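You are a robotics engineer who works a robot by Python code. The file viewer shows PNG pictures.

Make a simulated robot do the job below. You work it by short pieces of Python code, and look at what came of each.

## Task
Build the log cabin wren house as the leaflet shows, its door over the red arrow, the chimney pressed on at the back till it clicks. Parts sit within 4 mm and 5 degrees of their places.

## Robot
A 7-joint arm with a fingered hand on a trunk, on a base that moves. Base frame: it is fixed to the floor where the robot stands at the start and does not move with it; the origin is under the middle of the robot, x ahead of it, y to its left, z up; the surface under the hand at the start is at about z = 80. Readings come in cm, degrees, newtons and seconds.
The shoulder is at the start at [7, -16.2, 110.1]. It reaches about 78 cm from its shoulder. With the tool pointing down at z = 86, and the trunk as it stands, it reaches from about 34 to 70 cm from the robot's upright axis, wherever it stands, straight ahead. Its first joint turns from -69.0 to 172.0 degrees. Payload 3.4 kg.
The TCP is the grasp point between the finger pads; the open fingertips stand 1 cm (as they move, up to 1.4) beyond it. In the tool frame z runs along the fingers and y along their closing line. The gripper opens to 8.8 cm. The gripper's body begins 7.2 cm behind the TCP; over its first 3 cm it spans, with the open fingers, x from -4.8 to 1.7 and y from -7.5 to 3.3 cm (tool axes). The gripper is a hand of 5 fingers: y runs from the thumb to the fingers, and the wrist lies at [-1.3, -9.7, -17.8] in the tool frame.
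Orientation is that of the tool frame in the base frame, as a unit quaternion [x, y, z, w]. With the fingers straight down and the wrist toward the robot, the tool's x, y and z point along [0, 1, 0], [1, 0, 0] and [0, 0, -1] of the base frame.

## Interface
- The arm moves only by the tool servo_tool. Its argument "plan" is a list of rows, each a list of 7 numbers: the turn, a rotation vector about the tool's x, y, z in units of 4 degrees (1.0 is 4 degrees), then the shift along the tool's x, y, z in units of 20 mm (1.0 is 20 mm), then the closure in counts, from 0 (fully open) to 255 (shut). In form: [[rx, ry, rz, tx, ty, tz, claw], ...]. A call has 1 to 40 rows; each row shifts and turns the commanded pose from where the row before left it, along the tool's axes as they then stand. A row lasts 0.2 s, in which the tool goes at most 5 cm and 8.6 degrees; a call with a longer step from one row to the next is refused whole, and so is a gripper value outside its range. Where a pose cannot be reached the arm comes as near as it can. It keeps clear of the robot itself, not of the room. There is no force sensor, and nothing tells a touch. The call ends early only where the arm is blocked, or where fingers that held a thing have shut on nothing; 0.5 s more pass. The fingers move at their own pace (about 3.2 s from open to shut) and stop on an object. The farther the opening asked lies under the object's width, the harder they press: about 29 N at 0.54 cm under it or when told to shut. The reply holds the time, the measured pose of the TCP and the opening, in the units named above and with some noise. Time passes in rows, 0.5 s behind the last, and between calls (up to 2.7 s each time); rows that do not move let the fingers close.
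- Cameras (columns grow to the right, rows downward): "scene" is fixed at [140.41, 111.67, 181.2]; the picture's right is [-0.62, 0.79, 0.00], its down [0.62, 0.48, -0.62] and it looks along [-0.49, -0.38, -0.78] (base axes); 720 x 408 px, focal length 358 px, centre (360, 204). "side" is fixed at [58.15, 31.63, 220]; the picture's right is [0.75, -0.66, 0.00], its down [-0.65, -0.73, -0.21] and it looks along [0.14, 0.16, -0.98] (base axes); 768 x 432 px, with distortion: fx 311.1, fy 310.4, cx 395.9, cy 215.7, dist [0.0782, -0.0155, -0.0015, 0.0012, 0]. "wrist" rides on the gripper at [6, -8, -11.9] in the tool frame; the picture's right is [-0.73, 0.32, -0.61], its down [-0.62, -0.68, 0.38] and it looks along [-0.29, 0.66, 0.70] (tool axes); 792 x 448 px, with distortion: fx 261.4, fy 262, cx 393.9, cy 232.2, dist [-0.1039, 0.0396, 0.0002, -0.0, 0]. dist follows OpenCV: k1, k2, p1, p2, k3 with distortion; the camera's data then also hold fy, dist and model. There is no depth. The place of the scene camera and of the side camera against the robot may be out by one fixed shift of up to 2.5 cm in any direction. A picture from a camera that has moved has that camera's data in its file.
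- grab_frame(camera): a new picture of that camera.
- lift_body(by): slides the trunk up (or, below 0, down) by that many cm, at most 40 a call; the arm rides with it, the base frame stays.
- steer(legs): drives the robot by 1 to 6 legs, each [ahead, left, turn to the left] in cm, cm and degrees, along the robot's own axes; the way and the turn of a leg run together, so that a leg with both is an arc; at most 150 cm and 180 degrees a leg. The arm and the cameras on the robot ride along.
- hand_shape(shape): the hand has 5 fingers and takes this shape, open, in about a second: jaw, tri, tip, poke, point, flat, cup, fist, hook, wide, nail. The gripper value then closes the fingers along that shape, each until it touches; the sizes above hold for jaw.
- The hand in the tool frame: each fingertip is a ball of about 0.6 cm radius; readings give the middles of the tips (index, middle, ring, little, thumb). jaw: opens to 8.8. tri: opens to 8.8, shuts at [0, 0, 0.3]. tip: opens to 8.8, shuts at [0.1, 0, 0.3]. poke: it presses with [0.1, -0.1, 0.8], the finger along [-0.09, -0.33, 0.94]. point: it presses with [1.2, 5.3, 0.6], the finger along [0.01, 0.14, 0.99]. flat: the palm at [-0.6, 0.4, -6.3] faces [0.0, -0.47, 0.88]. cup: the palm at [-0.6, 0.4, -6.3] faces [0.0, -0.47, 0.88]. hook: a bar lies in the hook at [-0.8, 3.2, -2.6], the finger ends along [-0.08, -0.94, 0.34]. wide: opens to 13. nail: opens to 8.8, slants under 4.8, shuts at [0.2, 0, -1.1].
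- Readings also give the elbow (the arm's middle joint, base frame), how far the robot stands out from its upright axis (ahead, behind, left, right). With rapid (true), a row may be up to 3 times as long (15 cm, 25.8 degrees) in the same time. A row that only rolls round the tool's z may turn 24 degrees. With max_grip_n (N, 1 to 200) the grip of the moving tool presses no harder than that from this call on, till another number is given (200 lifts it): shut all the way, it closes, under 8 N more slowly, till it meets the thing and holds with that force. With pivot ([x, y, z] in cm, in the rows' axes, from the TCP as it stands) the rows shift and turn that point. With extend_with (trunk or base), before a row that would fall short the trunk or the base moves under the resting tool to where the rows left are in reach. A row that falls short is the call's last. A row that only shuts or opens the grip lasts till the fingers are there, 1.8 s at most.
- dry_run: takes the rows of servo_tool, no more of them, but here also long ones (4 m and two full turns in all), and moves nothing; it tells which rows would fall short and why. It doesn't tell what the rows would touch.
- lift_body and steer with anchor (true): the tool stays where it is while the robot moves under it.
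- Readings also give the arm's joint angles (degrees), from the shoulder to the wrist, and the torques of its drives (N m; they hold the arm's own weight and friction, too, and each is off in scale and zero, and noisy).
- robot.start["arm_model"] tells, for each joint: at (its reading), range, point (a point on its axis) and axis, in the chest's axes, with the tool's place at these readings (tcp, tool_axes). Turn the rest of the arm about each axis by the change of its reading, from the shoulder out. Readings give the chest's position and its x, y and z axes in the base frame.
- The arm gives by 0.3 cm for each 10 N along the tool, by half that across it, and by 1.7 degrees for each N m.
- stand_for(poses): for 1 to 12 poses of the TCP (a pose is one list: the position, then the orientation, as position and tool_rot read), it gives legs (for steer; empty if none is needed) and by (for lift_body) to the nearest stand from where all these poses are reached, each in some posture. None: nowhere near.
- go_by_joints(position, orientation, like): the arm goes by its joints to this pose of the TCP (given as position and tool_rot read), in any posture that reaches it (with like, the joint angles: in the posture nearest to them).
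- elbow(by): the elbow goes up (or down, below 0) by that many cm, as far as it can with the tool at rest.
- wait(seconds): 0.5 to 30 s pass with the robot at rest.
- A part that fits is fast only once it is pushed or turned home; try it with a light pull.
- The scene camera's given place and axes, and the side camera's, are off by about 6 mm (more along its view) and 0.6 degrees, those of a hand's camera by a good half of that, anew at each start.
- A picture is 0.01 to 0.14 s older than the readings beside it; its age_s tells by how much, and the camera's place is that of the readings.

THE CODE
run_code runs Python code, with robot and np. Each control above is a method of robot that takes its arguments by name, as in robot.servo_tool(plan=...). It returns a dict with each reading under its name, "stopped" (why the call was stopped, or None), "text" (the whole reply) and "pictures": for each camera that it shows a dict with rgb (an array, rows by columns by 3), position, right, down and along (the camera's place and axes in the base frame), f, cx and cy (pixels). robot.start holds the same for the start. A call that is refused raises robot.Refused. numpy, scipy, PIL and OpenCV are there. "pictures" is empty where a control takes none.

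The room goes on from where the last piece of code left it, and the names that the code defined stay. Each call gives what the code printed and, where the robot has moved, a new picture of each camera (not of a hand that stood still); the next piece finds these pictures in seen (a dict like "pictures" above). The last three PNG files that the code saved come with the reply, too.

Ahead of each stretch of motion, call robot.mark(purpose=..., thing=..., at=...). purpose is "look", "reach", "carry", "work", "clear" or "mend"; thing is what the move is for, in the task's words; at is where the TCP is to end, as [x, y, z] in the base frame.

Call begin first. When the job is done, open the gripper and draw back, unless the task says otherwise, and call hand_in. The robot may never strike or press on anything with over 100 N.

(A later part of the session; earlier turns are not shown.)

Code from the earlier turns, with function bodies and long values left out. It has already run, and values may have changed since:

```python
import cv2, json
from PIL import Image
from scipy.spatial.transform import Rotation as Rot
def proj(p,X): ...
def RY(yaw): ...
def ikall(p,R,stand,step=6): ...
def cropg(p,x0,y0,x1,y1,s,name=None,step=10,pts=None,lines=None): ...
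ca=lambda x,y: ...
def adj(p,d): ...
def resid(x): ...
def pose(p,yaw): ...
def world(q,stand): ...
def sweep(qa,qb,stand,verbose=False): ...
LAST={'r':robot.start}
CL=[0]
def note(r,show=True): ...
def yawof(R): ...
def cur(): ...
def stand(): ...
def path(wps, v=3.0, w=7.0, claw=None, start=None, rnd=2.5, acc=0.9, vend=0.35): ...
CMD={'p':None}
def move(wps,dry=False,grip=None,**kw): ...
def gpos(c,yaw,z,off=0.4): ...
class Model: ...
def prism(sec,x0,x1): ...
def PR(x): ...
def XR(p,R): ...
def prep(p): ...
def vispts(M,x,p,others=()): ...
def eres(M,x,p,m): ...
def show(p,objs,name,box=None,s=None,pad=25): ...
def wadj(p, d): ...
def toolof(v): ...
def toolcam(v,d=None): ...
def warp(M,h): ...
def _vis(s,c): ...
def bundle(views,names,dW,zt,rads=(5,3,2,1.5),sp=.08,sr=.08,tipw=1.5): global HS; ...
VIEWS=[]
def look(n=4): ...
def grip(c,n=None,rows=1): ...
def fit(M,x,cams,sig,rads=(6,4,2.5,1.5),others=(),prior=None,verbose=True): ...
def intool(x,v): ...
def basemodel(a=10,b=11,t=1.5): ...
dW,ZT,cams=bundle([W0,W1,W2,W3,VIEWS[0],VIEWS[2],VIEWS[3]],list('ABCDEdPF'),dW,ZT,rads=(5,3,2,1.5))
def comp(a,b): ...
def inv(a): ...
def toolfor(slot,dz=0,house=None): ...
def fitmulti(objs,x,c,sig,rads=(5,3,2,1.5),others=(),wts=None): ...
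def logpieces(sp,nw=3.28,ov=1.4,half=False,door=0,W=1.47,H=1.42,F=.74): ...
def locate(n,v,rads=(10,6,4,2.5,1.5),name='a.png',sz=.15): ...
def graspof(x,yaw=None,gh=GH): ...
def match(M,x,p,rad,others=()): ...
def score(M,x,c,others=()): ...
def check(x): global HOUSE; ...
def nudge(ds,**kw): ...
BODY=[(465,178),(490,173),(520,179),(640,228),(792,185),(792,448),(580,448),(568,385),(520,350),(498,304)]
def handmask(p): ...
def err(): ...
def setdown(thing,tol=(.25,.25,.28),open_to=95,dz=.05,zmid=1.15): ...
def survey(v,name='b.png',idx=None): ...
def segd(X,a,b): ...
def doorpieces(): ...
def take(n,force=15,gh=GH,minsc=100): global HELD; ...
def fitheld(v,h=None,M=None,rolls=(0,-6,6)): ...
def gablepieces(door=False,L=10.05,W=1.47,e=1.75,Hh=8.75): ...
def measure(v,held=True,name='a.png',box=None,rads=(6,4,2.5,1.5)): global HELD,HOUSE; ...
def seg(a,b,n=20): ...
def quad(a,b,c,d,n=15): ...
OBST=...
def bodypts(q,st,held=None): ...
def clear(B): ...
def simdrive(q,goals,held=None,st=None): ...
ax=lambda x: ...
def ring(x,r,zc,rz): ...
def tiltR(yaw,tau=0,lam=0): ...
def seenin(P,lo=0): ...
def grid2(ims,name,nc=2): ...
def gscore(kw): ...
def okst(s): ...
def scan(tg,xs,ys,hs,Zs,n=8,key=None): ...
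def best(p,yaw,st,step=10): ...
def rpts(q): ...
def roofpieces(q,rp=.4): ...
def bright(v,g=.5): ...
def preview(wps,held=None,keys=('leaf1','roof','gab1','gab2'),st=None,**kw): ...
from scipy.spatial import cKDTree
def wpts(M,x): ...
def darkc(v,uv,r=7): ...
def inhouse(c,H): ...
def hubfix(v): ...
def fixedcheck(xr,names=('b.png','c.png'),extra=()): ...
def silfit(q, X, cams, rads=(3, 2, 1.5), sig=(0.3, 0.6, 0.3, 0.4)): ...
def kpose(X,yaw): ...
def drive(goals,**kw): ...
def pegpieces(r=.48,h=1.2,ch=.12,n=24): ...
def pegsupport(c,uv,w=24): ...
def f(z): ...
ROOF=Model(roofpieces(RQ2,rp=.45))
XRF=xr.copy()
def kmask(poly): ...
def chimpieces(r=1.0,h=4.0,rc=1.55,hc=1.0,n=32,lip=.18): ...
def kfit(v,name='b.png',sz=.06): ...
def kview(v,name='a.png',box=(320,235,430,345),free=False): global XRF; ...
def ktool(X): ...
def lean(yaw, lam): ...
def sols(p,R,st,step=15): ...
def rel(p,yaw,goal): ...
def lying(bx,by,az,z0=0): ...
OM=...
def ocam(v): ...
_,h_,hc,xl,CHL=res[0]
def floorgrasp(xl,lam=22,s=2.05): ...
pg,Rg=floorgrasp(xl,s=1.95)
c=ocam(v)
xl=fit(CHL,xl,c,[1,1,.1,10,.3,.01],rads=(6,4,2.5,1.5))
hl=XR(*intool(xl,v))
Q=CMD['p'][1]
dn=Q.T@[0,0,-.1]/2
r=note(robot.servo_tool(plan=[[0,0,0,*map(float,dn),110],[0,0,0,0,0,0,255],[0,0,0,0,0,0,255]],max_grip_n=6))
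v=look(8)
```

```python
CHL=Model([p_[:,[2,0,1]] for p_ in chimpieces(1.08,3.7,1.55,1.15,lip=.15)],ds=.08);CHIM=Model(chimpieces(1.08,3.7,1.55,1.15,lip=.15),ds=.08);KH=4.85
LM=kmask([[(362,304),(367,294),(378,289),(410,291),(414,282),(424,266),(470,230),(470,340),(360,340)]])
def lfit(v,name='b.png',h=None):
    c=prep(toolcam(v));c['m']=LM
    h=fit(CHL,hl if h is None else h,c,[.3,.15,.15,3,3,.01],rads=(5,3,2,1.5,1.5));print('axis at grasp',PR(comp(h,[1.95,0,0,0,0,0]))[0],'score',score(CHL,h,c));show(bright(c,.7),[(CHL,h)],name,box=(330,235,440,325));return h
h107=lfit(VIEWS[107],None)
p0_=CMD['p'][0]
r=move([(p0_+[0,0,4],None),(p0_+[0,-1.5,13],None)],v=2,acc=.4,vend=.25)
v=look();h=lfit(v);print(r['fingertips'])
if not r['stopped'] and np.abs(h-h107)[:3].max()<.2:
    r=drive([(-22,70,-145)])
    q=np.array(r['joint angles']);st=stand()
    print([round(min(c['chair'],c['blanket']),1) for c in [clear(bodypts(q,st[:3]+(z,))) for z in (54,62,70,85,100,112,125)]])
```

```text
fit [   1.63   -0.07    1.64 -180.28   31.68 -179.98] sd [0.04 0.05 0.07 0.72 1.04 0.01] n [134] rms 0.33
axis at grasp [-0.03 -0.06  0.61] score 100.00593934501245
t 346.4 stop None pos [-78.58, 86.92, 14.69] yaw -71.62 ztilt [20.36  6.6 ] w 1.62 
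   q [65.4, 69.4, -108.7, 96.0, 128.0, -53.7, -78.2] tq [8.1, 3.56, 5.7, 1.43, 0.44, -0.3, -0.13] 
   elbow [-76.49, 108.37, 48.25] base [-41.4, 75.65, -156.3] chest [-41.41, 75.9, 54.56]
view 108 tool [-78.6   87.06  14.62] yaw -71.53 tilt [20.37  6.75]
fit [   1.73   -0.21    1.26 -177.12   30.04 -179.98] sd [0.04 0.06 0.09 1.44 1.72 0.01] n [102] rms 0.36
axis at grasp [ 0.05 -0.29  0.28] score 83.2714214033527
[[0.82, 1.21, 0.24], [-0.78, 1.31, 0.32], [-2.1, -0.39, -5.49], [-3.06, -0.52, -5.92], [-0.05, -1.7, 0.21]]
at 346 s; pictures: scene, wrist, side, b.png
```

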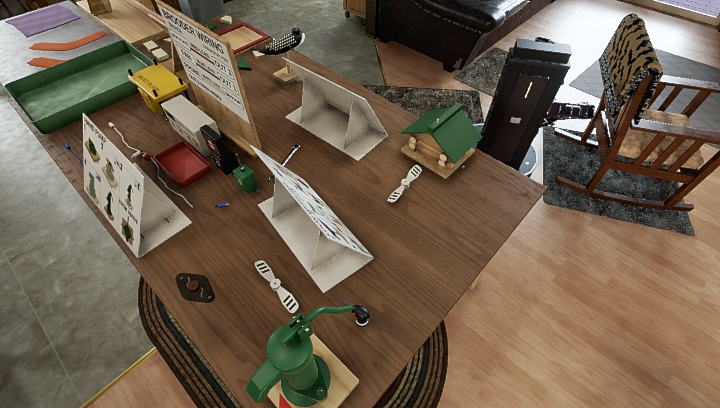

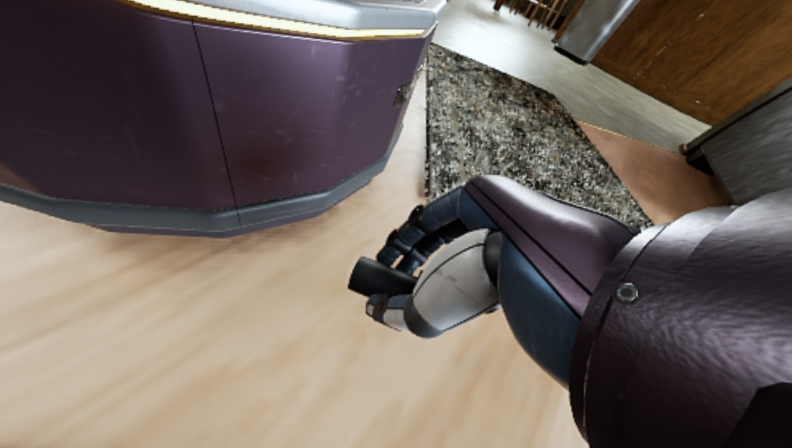

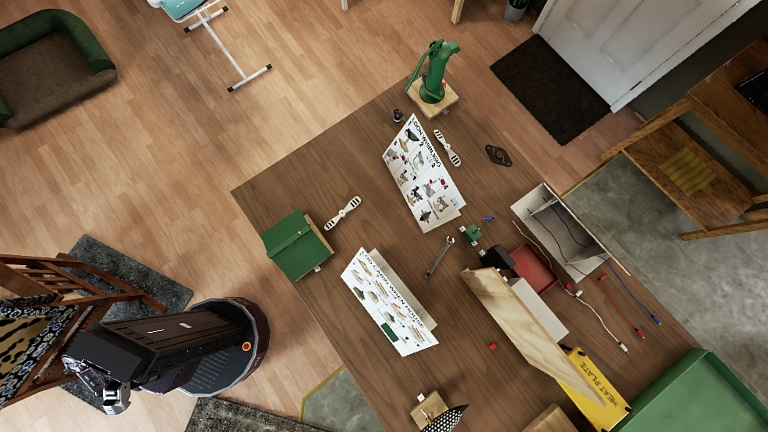

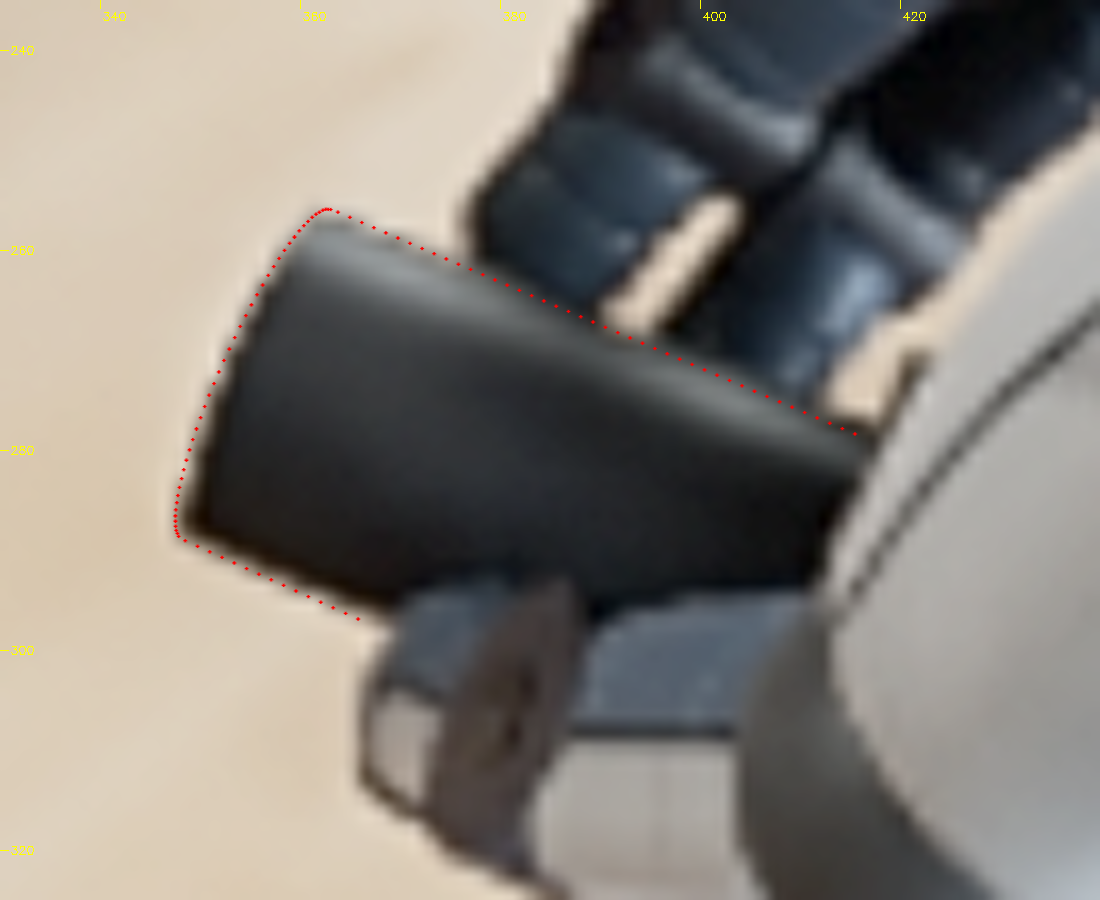

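```python
hl=np.array([1.72,-.17,1.36,-179.0,30.0,180])
def ltool(X,yaw,h=None):
    t,R=PR(hl if h is None else h);a=R[:,0]
    R0_=lean(yaw,60);b=R0_@a;ax_=np.cross(b,[0,0,1]);Rt=Rot.from_rotvec(ax_/max(1e-9,np.linalg.norm(ax_))*np.arcsin(np.linalg.norm(ax_))).as_matrix()@R0_
    return np.array(X)-Rt@t,Rt
PEG=np.array([44.78,70.42,98.33]);o=[]
def at(p,R,st,sws=(90,105,120)):
    s=[a for a in ikall(p,R,st,15) if a[1] in sws and a[2][5]<0 and a[2][1]<110]
    return (min(a[0] for a in s),max(a[2][5] for a in s),s[len(s)//2][2]) if len(s)>=len(sws) else (-1,0,np.zeros(7))
for yw in (80,90,100,110,120,130):
    p,R=ltool(PEG,yw)
    for st3 in [(-10,72,5),(-5,80,0),(-10,85,0),(0,85,0),(0,70,0),(-5,92,0),(3,90,-10),(-12,78,0)]:
        for Z in (122,130,136):
            st=st3+(Z,);a=at(p,R,st);b=at(PEG+[0,0,5],RY(yw-10),st)
            if a[0]>0 and b[0]>0: o.append((round(min(a[0],b[0]+8,-a[1]+5)),round(a[0]),round(a[1]),round(b[0]),yw,st,a[2].round(),b[2].round()))
o.sort(key=lambda a:-a[0])
for a in o[:16]: print(a)
for yw in (80,90,100,110,120):
    p,R=ltool(PEG,yw);T=cKDTree(OBST['roof'][0]);print(yw,[round(T.query(p+R@np.array(k))[0]-rr,1) for k,rr in (([6.4,-8.9,-12.9],2),([1.2,3,-6],1.1),([.9,3.3,-2.7],.75),([.8,1.25,.3],.6),([.3,-2.6,-2],.8),([.3,-3.8,-5],1.3),([-1.3,-6,-11],3.6),([-1.3,-9.7,-17.8],4.5))])
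```

```text
(20, 20, -21, 21, 80, (-10, 85, 0, 136), array([  62.,   52., -105.,  101.,  -36.,  -27.,   40.]), array([  81.,   43., -106.,   75.,  122.,  -41.,  -57.]))
(20, 20, -30, 15, 80, (0, 85, 0, 136), array([  48.,   61., -100.,  120.,  -40.,  -37.,   31.]), array([  81.,   57., -109.,  105.,   99.,  -33.,  -34.]))
(20, 20, -19, 16, 80, (3, 90, -10, 136), array([  50.,   61., -101.,  118.,  -43.,  -27.,   32.]), array([  82.,   52., -109.,  102.,  107.,  -36.,  -46.]))
(19, 19, -15, 16, 90, (-12, 78, 0, 136), array([  67.,   42., -109.,   94.,  -40.,  -20.,   46.]), array([  81.,   29., -107.,   63.,  129.,  -46.,  -66.]))
(18, 18, -30, 23, 80, (-12, 78, 0, 136), array([  68.,   39., -112.,   98.,  -28.,  -35.,   40.]), array([  82.,   32., -107.,   70.,  120.,  -38.,  -50.]))
(18, 18, -20, 20, 90, (-5, 80, 0, 136), array([  61.,   52., -108.,  110.,  -40.,  -27.,   37.]), array([  82.,   43., -108.,   88.,  116.,  -38.,  -53.]))
(18, 23, -13, 16, 90, (0, 85, 0, 136), array([ 44.,  65., -92., 117., -47., -21.,  34.]), array([  81.,   55., -108.,  100.,  111.,  -38.,  -52.]))
(17, 17, -28, 22, 90, (-10, 72, 5, 136), array([  67.,   41., -113.,  102.,  -31.,  -33.,   39.]), array([  82.,   33., -108.,   76.,  119.,  -38.,  -50.]))
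(17, 17, -12, 16, 90, (-10, 85, 0, 130), array([  71.,   58., -105.,  107.,  -29.,  -13.,   33.]), array([  89.,   42., -108.,   74.,  130.,  -52.,  -66.]))
(17, 17, -20, 17, 90, (-12, 78, 0, 130), array([  76.,   46., -111.,  104.,  -21.,  -22.,   31.]), array([  89.,   32., -107.,   69.,  129.,  -49.,  -60.]))
(17, 19, -12, 17, 100, (-10, 72, 5, 136), array([  66.,   44., -110.,   98.,  -45.,  -19.,   46.]), array([  82.,   30., -107.,   69.,  127.,  -46.,  -66.]))
(16, 16, -26, 19, 80, (-10, 85, 0, 130), array([  72.,   56., -108.,  111.,  -21.,  -28.,   29.]), array([  90.,   45., -108.,   81.,  123.,  -44.,  -51.]))
(16, 28, -11, 19, 80, (-5, 92, 0, 136), array([ 43.,  66., -86., 107., -48., -18.,  42.]), array([  79.,   57., -104.,   85.,  121.,  -42.,  -62.]))
(16, 16, -35, 22, 80, (-12, 78, 0, 130), array([  77.,   42., -113.,  107.,  -15.,  -37.,   31.]), array([  89.,   34., -108.,   76.,  120.,  -42.,  -44.]))
(16, 16, -18, 18, 100, (-10, 72, 5, 130), array([  75.,   47., -111.,  107.,  -24.,  -19.,   30.]), array([  89.,   33., -108.,   75.,  128.,  -49.,  -60.]))
(15, 15, -52, 20, 80, (-10, 72, 5, 122), array([  89.,   42., -114.,  122.,    1.,  -52.,   27.]), array([ 101.,   38., -109.,   90.,  113.,  -43.,  -23.]))
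80 [4.9, 3.8, 3.0, 0.6, 2.3, 3.6, 6.0, 9.6]
90 [7.2, 3.3, 2.7, 0.6, 2.5, 4.0, 6.7, 11.0]
100 [8.4, 3.0, 2.3, 0.6, 2.5, 4.4, 7.5, 12.5]
110 [9.4, 3.0, 2.0, 0.7, 2.5, 4.8, 8.3, 13.9]
120 [10.2, 3.0, 1.9, 0.7, 2.5, 5.1, 8.9, 15.0]
at 346 s; pictures: none, as the robot has not moved
```

```python
o=[]
for yw in (90,105,120,135,150):
    p,R=ltool(PEG,yw)
    for st3 in [(-10,72,5),(-10,85,0),(0,85,0),(0,70,0),(-5,92,0),(3,90,-10),(-12,78,0),(-5,60,15),(5,80,0),(-15,85,0),(5,92,0)]:
        for Z in (108,114,120,126):
            st=st3+(Z,);a=at(p,R,st,(75,90,105));b=at(PEG+[0,0,5],RY(75),st,(90,105))
            if a[0]>0 and b[0]>0: o.append((round(min(a[0],b[0]+5,-a[1]+5)),round(a[0]),round(a[1]),round(b[0]),yw,st,a[2].round(),b[2].round()))
o.sort(key=lambda a:-a[0])
for a in o[:20]: print(a)
```

```text
(28, 28, -35, 29, 90, (-10, 72, 5, 126), array([ 66.,  48., -92., 116.,   3., -35.,   2.]), array([  96.,   37., -109.,   86.,  116.,  -42.,  -34.]))
(27, 35, -22, 24, 90, (-12, 78, 0, 126), array([ 65.,  50., -89., 109.,  15., -23., -11.]), array([  94.,   34., -108.,   75.,  126.,  -48.,  -50.]))
(25, 30, -23, 20, 90, (-12, 78, 0, 120), array([ 74.,  52., -89., 114.,  28., -28., -17.]), array([ 101.,   34., -108.,   76.,  129.,  -53.,  -47.]))
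(22, 22, -37, 24, 90, (-10, 72, 5, 120), array([ 75.,  50., -91., 122.,  16., -39.,  -3.]), array([ 103.,   37., -109.,   87.,  120.,  -47.,  -32.]))
(22, 22, -39, 32, 105, (-5, 60, 15, 126), array([ 66.,  47., -95., 122.,   0., -39.,   4.]), array([  97.,   38., -110.,  102.,   90.,  -37.,    4.]))
(22, 23, -17, 17, 135, (-5, 60, 15, 108), array([ 95.,  55., -90., 115., 114., -28., -94.]), array([ 119.,   36., -106.,   96.,  116.,  -52.,   -4.]))
(21, 22, -16, 27, 120, (-5, 60, 15, 120), array([ 74.,  53., -90., 122.,  40., -22., -33.]), array([ 105.,   38., -109.,  102.,   98.,  -41.,    2.]))
(21, 28, -16, 32, 120, (-5, 60, 15, 126), array([ 64.,  51., -90., 116.,  28., -18., -29.]), array([  97.,   38., -110.,  102.,   90.,  -37.,    4.]))
(20, 20, -37, 19, 90, (-10, 72, 5, 114), array([ 84.,  51., -91., 124.,  29., -42.,  -7.]), array([ 110.,   37., -109.,   85.,  125.,  -53.,  -32.]))
(19, 27, -14, 17, 90, (-10, 85, 0, 120), array([ 67.,  64., -82., 117.,  44., -21., -37.]), array([ 104.,   45., -111.,   81.,  131.,  -55.,  -54.]))
(19, 27, -24, 14, 90, (-12, 78, 0, 114), array([ 84.,  53., -90., 117.,  41., -31., -22.]), array([ 108.,   34., -108.,   74.,  132.,  -59.,  -46.]))
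(19, 26, -14, 19, 105, (-10, 72, 5, 114), array([ 84.,  56., -89., 118.,  58., -25., -42.]), array([ 110.,   37., -109.,   85.,  125.,  -53.,  -32.]))
(19, 19, -17, 17, 120, (-5, 60, 15, 108), array([ 95.,  54., -90., 125.,  66., -30., -40.]), array([ 119.,   36., -106.,   96.,  116.,  -52.,   -4.]))
(19, 19, -17, 22, 120, (-5, 60, 15, 114), array([ 84.,  54., -90., 125.,  52., -26., -36.]), array([ 112.,   38., -108.,  101.,  107.,  -47.,   -1.]))
(18, 19, -36, 13, 90, (-10, 72, 5, 108), array([ 94.,  51., -90., 125.,  42., -45., -11.]), array([ 117.,   35., -108.,   81.,  131.,  -59.,  -32.]))
(18, 33, -13, 22, 90, (-10, 85, 0, 126), array([ 56.,  61., -78., 111.,  33., -16., -33.]), array([  95.,   45., -110.,   80.,  128.,  -50.,  -56.]))
(18, 18, -61, 32, 90, (-5, 60, 15, 126), array([  69.,   39., -100.,  124.,   -5.,  -62.,   17.]), array([  97.,   38., -110.,  102.,   90.,  -37.,    4.]))
(18, 26, -16, 13, 105, (-10, 72, 5, 108), array([ 95.,  56., -90., 118.,  71., -28., -46.]), array([ 117.,   35., -108.,   81.,  131.,  -59.,  -32.]))
(18, 29, -13, 24, 105, (-10, 72, 5, 120), array([ 73.,  54., -88., 115.,  47., -20., -39.]), array([ 103.,   37., -109.,   87.,  120.,  -47.,  -32.]))
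(18, 18, -19, 13, 120, (-10, 72, 5, 108), array([  95.,   56.,  -91.,  108.,  119.,  -29., -100.]), array([ 117.,   35., -108.,   81.,  131.,  -59.,  -32.]))
at 346 s; pictures: none, as the robot has not moved
```

```python
robot.mark(purpose='mend',thing='chimney',at=ltool(PEG,90)[0].tolist())
HELD=(CHL,hl);q=np.array(LAST['r']['joint angles']);bx,by,bh=LAST['r']['robot x, y, heading']
SI=(-20,72,-110);SPK=(-10,73,4)
simdrive(q,[SI],HELD,(bx,by,bh,54.6));simdrive(q,[SPK],HELD,SI+(126.5,))
r=drive([SI])
if not r['stopped']:
    for by in (40,32):
        r=note(robot.lift_body(by=by))
        if r['stopped']: break
    if not r['stopped'] and r['gripper_width']>1: r=drive([SPK])
v=look();h=lfit(v)
```

```text
{'chair': 7.3, 'blanket': 6.4} extent [-40.  71.] [-20.  75.]
{'leaf1': 17.7, 'roof': 6.3, 'house': 5.7, 'gab1': 8.4, 'gab2': 16.5, 'table': 4.0} extent [-20.  70.] [-10.  73.]
legs [[-12.3, 18.6, 46.3]]
t 348.9 stop None pos [-54.08, 53.15, 14.69] yaw -26.08 ztilt [ 9.59 19.24] w 1.66 
   q [65.3, 69.4, -108.7, 95.9, 128.1, -53.8, -78.3] tq [8.72, 3.93, 5.71, 1.79, 0.35, -0.21, -0.06] 
   elbow [-68.19, 70.19, 48.09] base [-19.9, 72.34, -110.5] chest [-20.26, 72.08, 54.59]
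t 354.2 stop None pos [-54.12, 53.28, 54.73] yaw -26.08 ztilt [ 9.59 19.24] w 1.66 
   q [66.0, 69.3, -109.5, 96.0, 128.4, -53.6, -78.4] tq [9.17, 3.58, 6.16, 1.44, 0.26, -0.33, -0.02] 
   elbow [-68.12, 69.92, 88.25] base [-19.9, 72.34, -110.6] chest [-20.41, 72.17, 94.49]
t 358.9 stop None pos [-54.19, 53.27, 86.51] yaw -26.08 ztilt [ 9.59 19.24] w 1.7 
   q [65.0, 69.3, -108.4, 95.8, 128.0, -53.7, -78.2] tq [9.52, 3.99, 5.48, 1.91, 0.29, -0.31, -0.12] 
   elbow [-68.17, 70.03, 120.32] base [-19.9, 72.34, -110.6] chest [-20.53, 72.22, 126.56]
legs [[6.4, 9.9, 114.6]]
t 364.2 stop None pos [20.83, 49.39, 86.59] yaw 88.13 ztilt [-21.59   0.69] w 1.69 
   q [65.0, 69.3, -108.4, 95.9, 128.0, -53.7, -78.2] tq [8.57, 3.77, 5.73, 1.85, 0.29, -0.15, -0.03] 
   elbow [11.22, 29.73, 120.15] base [-10.29, 72.65, 3.5] chest [-10.17, 72.48, 126.55]
view 109 tool [21.01 49.34 86.66] yaw 88.21 tilt [-21.53   0.82]
fit [   1.71   -0.27    1.26 -180.2    32.04  180.  ] sd [0.04 0.06 0.09 1.4  1.7  0.01] n [99] rms 0.27
axis at grasp [ 0.05 -0.27  0.23] score 81.35308365314839
at 364 s; pictures: scene, wrist, side, b.png
```

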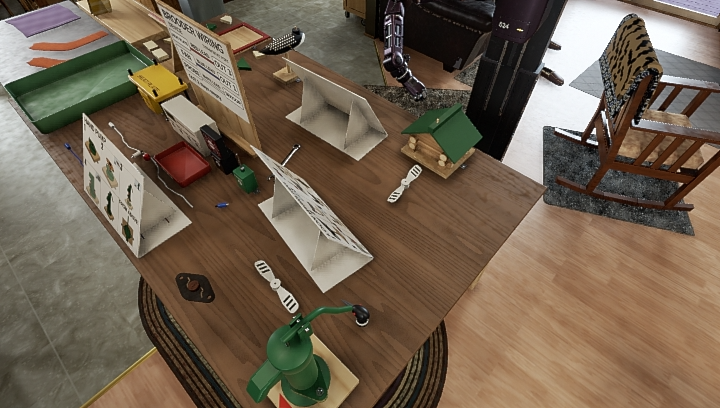

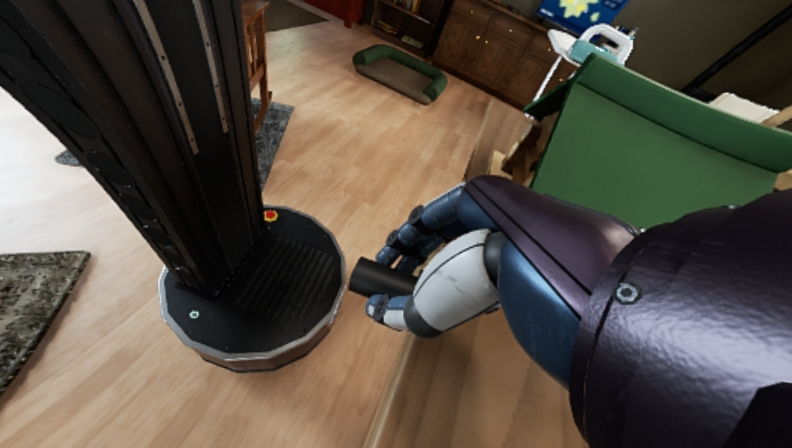

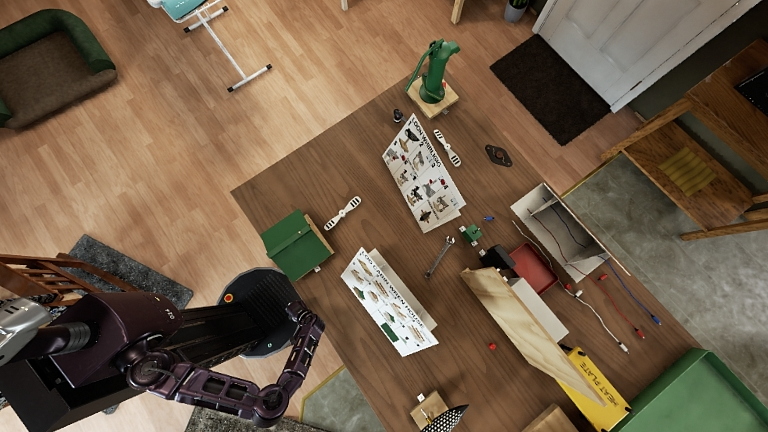

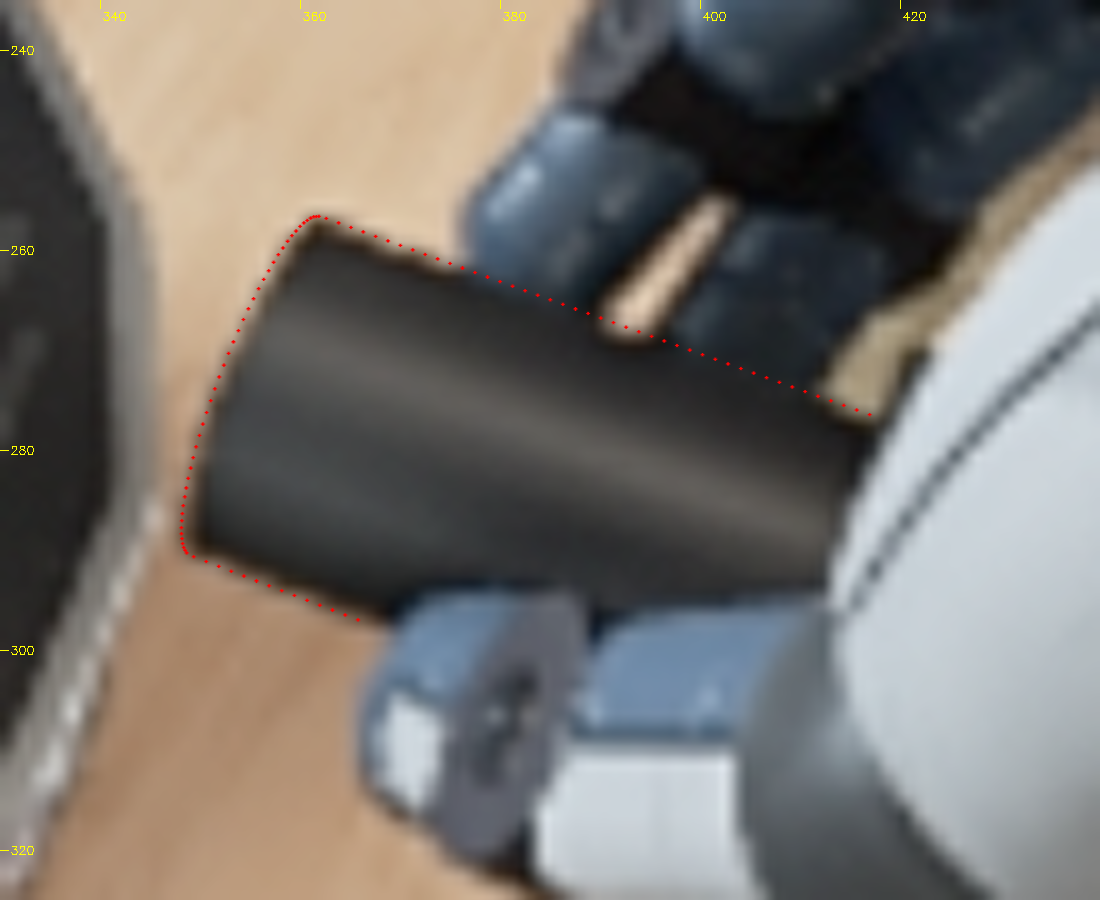

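```python
hl=np.array([1.69,-.21,1.36,-179.8,32.0,180])
p,R=ltool(PEG+[0,0,2.6],90);p0_=CMD['p'][0]
wps=[([26,50,95],lean(89,-5)),([36,57,104],lean(90,30)),(p+[-.5,-2,2.5],lean(90,54)),(p,R)]
kw=dict(v=3,w=7,acc=.5,rnd=2.5,vend=.2)
preview(wps,HELD,keys=('roof','leaf1','table'),**kw);move(wps,dry=True,**kw)
```

```text
[21. 49. 87.] 88 m 29 120 [  71.   69. -116.   96.  131.  -52.  -80.] [6.8, 18.0, 4.3]
[22. 50. 89.] 88 m 25 110 [ 59.  73. -95. 100. 121. -56. -74.] [5.5, 18.3, 6.5]
[25. 50. 92.] 89 m 30 110 [  75.   76. -107.  106.  121.  -51.  -73.] [5.4, 18.8, 9.5]
[28. 51. 97.] 89 m 30 100 [ 64.  78. -86. 113. 111. -51. -66.] [7.6, 18.9, 13.6]
[ 32.  54. 100.] 90 m 25 90 [ 48.  76. -61. 119.  98. -50. -59.] [8.7, 18.4, 17.9]
[ 35.  57. 103.] 90 m 21 80 [ 40.  70. -46. 123.  83. -50. -53.] [9.4, 17.9, 22.6]
[ 39.  61. 105.] 90 m 21 80 [ 51.  65. -59. 123.  66. -44. -43.] [6.5, 17.0, 25.1]
[ 42.  66. 105.] 90 m 22 80 [ 58.  57. -69. 122.  47. -40. -31.] [4.8, 17.6, 25.8]
[ 44.  69. 105.] 90 m 25 80 [ 60.  51. -74. 119.  31. -38. -22.] [2.9, 18.6, 24.0]
[ 44.  70. 103.] 90 m 27 80 [ 59.  48. -77. 117.  22. -37. -17.] [1.7, 19.2, 22.0]
[ 45.  71. 103.] 90 m 27 80 [ 58.  47. -77. 117.  20. -37. -16.] [1.4, 19.3, 21.6]
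20 every row is in reach
fingertips at the last pose, as now bent (base frame): [[44.3, 72.0, 102.3], [45.0, 72.1, 103.4], [40.8, 70.5, 107.7], [41.0, 70.4, 108.8], [44.5, 69.1, 102.9]]
at 364 s; pictures: scene, wrist, side
```

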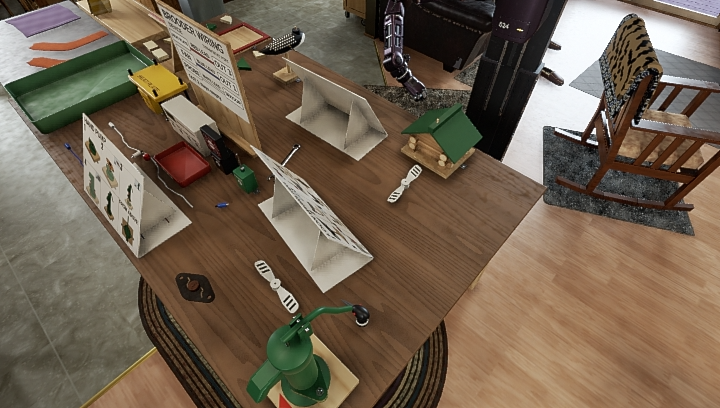

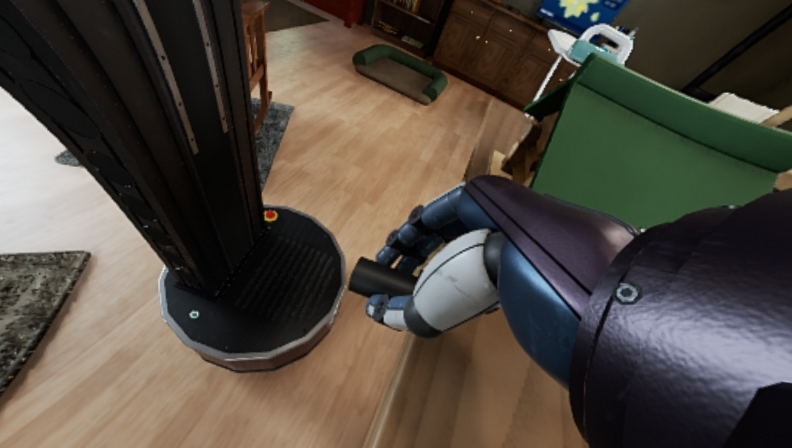

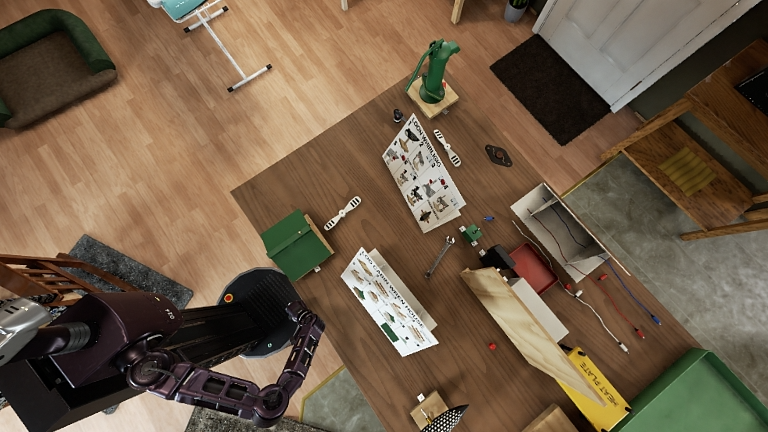

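```python
robot.mark(purpose='carry',thing='chimney',at=ltool(PEG,90)[0].tolist())
r=move(wps,**kw);print(r['fingertips'])
v=look(10);h=lfit(v)
LH=cv2.dilate(kmask([[(445,334),(425,340),(400,333),(375,325),(360,305),(345,292),(358,253),(374,254),(384,232),(405,210),(425,195)]+BODY]).astype(np.uint8),np.ones((7,7),np.uint8))>0
c=prep(wadj(v,dW));c['m']=LH
x=fit(ROOF,np.r_[XRF[:4],0,0],c,[.3,.3,.2,.3,.1,.1],rads=(8,5,3,2,1.5));show(c,[(ROOF,x)],'a.png')
```

```text
t 369.2 stop None pos [44.36, 70.69, 102.97] yaw 89.78 ztilt [48.59 -0.4 ] w 1.68 
   q [62.7, 47.8, -83.2, 116.9, 16.3, -36.6, -10.4] tq [12.66, 1.24, 7.54, 2.59, -0.46, 0.27, -0.02] 
   elbow [19.33, 37.47, 116.53] base [-10.3, 72.65, 3.5] chest [-10.08, 72.43, 126.64]
[[0.72, 1.25, 0.34], [-0.68, 1.28, 0.24], [-2.0, -0.28, -5.47], [-3.06, -0.52, -5.92], [-0.05, -1.7, 0.21]]
view 110 tool [ 44.45  70.67 102.84] yaw 89.89 tilt [48.57 -0.36]
fit [   1.69   -0.22    1.41 -180.77   31.67  180.  ] sd [0.04 0.06 0.09 0.92 1.28 0.01] n [103] rms 0.28
axis at grasp [ 0.03 -0.19  0.39] score 77.94751260385148
fit [40.04 71.19 95.28 -4.11  0.01 -0.21] sd [0.11 0.05 0.04 0.15 0.08 0.08] n [259] rms 0.34
at 369 s; pictures: scene, wrist, side, b.png, a.png
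```

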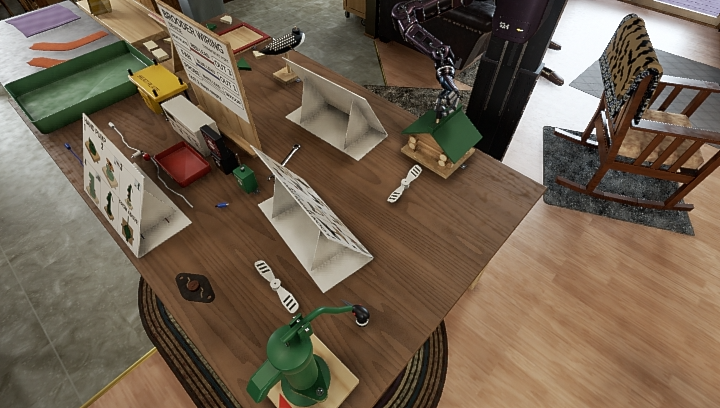

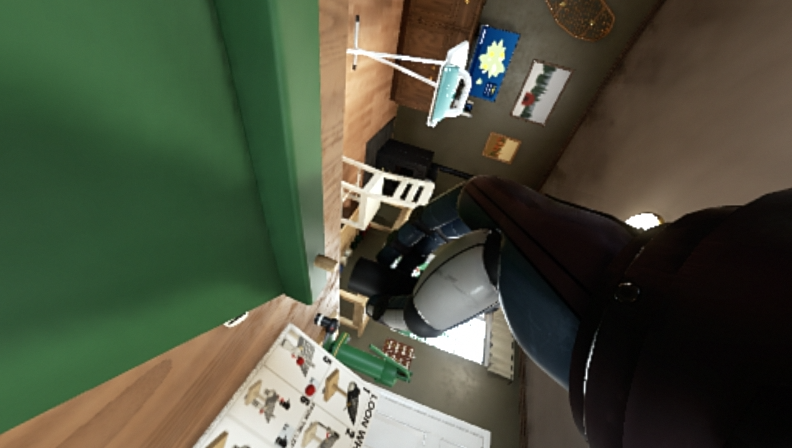

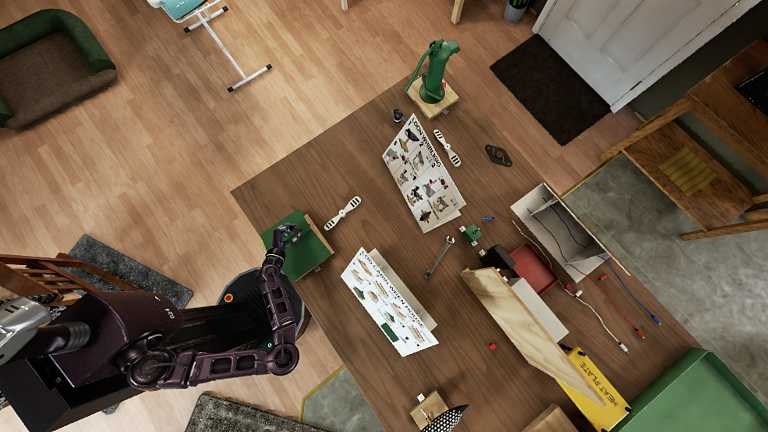

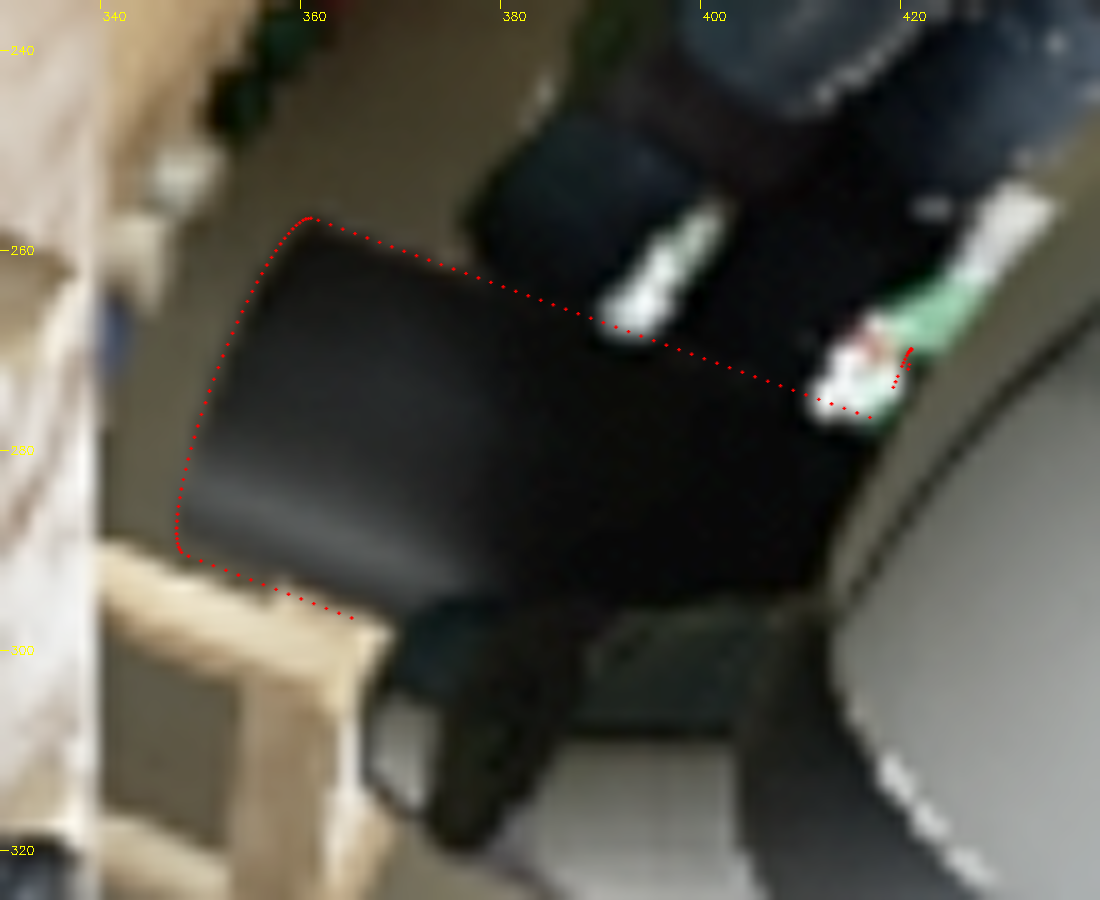

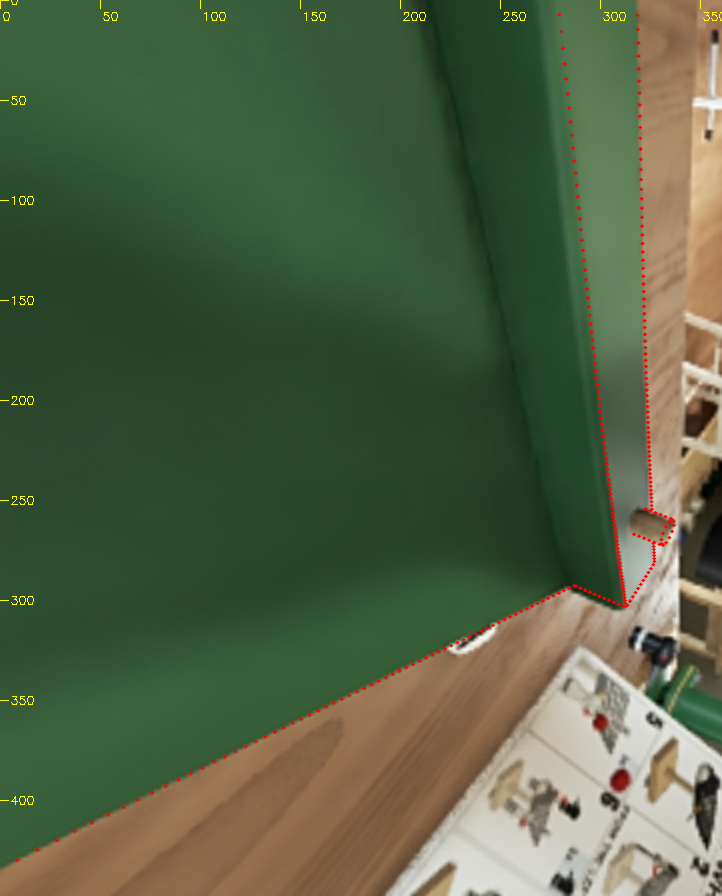

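```python
import inspect
v=look(8)
hl2=lfit(v,'b.png')
P,Q=toolof(v)
t,Rr=PR(hl2);base=P+Q@t;axis=Q@Rr[:,0];print('base',base,'axis',axis,np.degrees(axis[:2]))
c=prep(wadj(v,dW))
a=np.arange(41)*np.pi/20;C=lambda r:np.c_[r*np.cos(a),r*np.sin(a),0*a]
cropg(bright(c,.7),280,215,420,330,10,'a.png',10,lines=[(proj(c,PEG+C(.45)),(255,0,0)),(proj(c,PEG+C(.45)+[0,0,1.2]),(255,0,0)),(proj(c,base+C(1.09)),(0,255,255)),(proj(c,PEG+C(1.09)),(255,0,255))])
Image.fromarray(bright(c,.7)['rgb']).resize((1584,896),Image.BICUBIC).save('c.png')
print(c['position'],PEG-c['position'])
print(LAST['r']['text'])
```

```text
view 111 tool [ 44.45  70.67 102.84] yaw 89.89 tilt [48.57 -0.36]
fit [   1.69   -0.21    1.42 -180.71   31.73  180.  ] sd [0.04 0.06 0.09 0.92 1.28 0.01] n [104] rms 0.27
axis at grasp [ 0.03 -0.19  0.39] score 79.26414911038357
base [ 44.75  70.44 100.65] axis [0.01 0.02 1.  ] [0.3 1.1]
[ 31.01  62.52 104.06] [13.77  7.9  -5.73]
time: 369.2
position: [44.36, 70.69, 102.97]
tool_rot: [0.0, 0.875, -0.004, 0.485]
gripper_width: 1.68
shape: tri
fingertips: [[0.72, 1.25, 0.34], [-0.68, 1.28, 0.24], [-2.0, -0.28, -5.47], [-3.06, -0.52, -5.92], [-0.05, -1.7, 0.21]]
joint angles: [62.7, 47.8, -83.2, 116.9, 16.3, -36.6, -10.4]
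joint torques: [12.66, 1.24, 7.54, 2.59, -0.46, 0.27, -0.02]
elbow: [19.33, 37.47, 116.53]
joints allow a turn about the tool's z of: [120.0, -170.0]
trunk travel left (down, up): [-75.2, 18.8]
robot x, y, heading: [-10.3, 72.65, 3.5]
stands out: [56.1, 26.1, 26.1, 43.7]
chest position: [-10.08, 72.43, 126.64]
chest axes: [[0.998, 0.0626, -0.0007], [-0.0626, 0.998, 0.0016], [0.0008, -0.0016, 1.0]]
at 369 s; pictures: b.png, a.png, c.png
```

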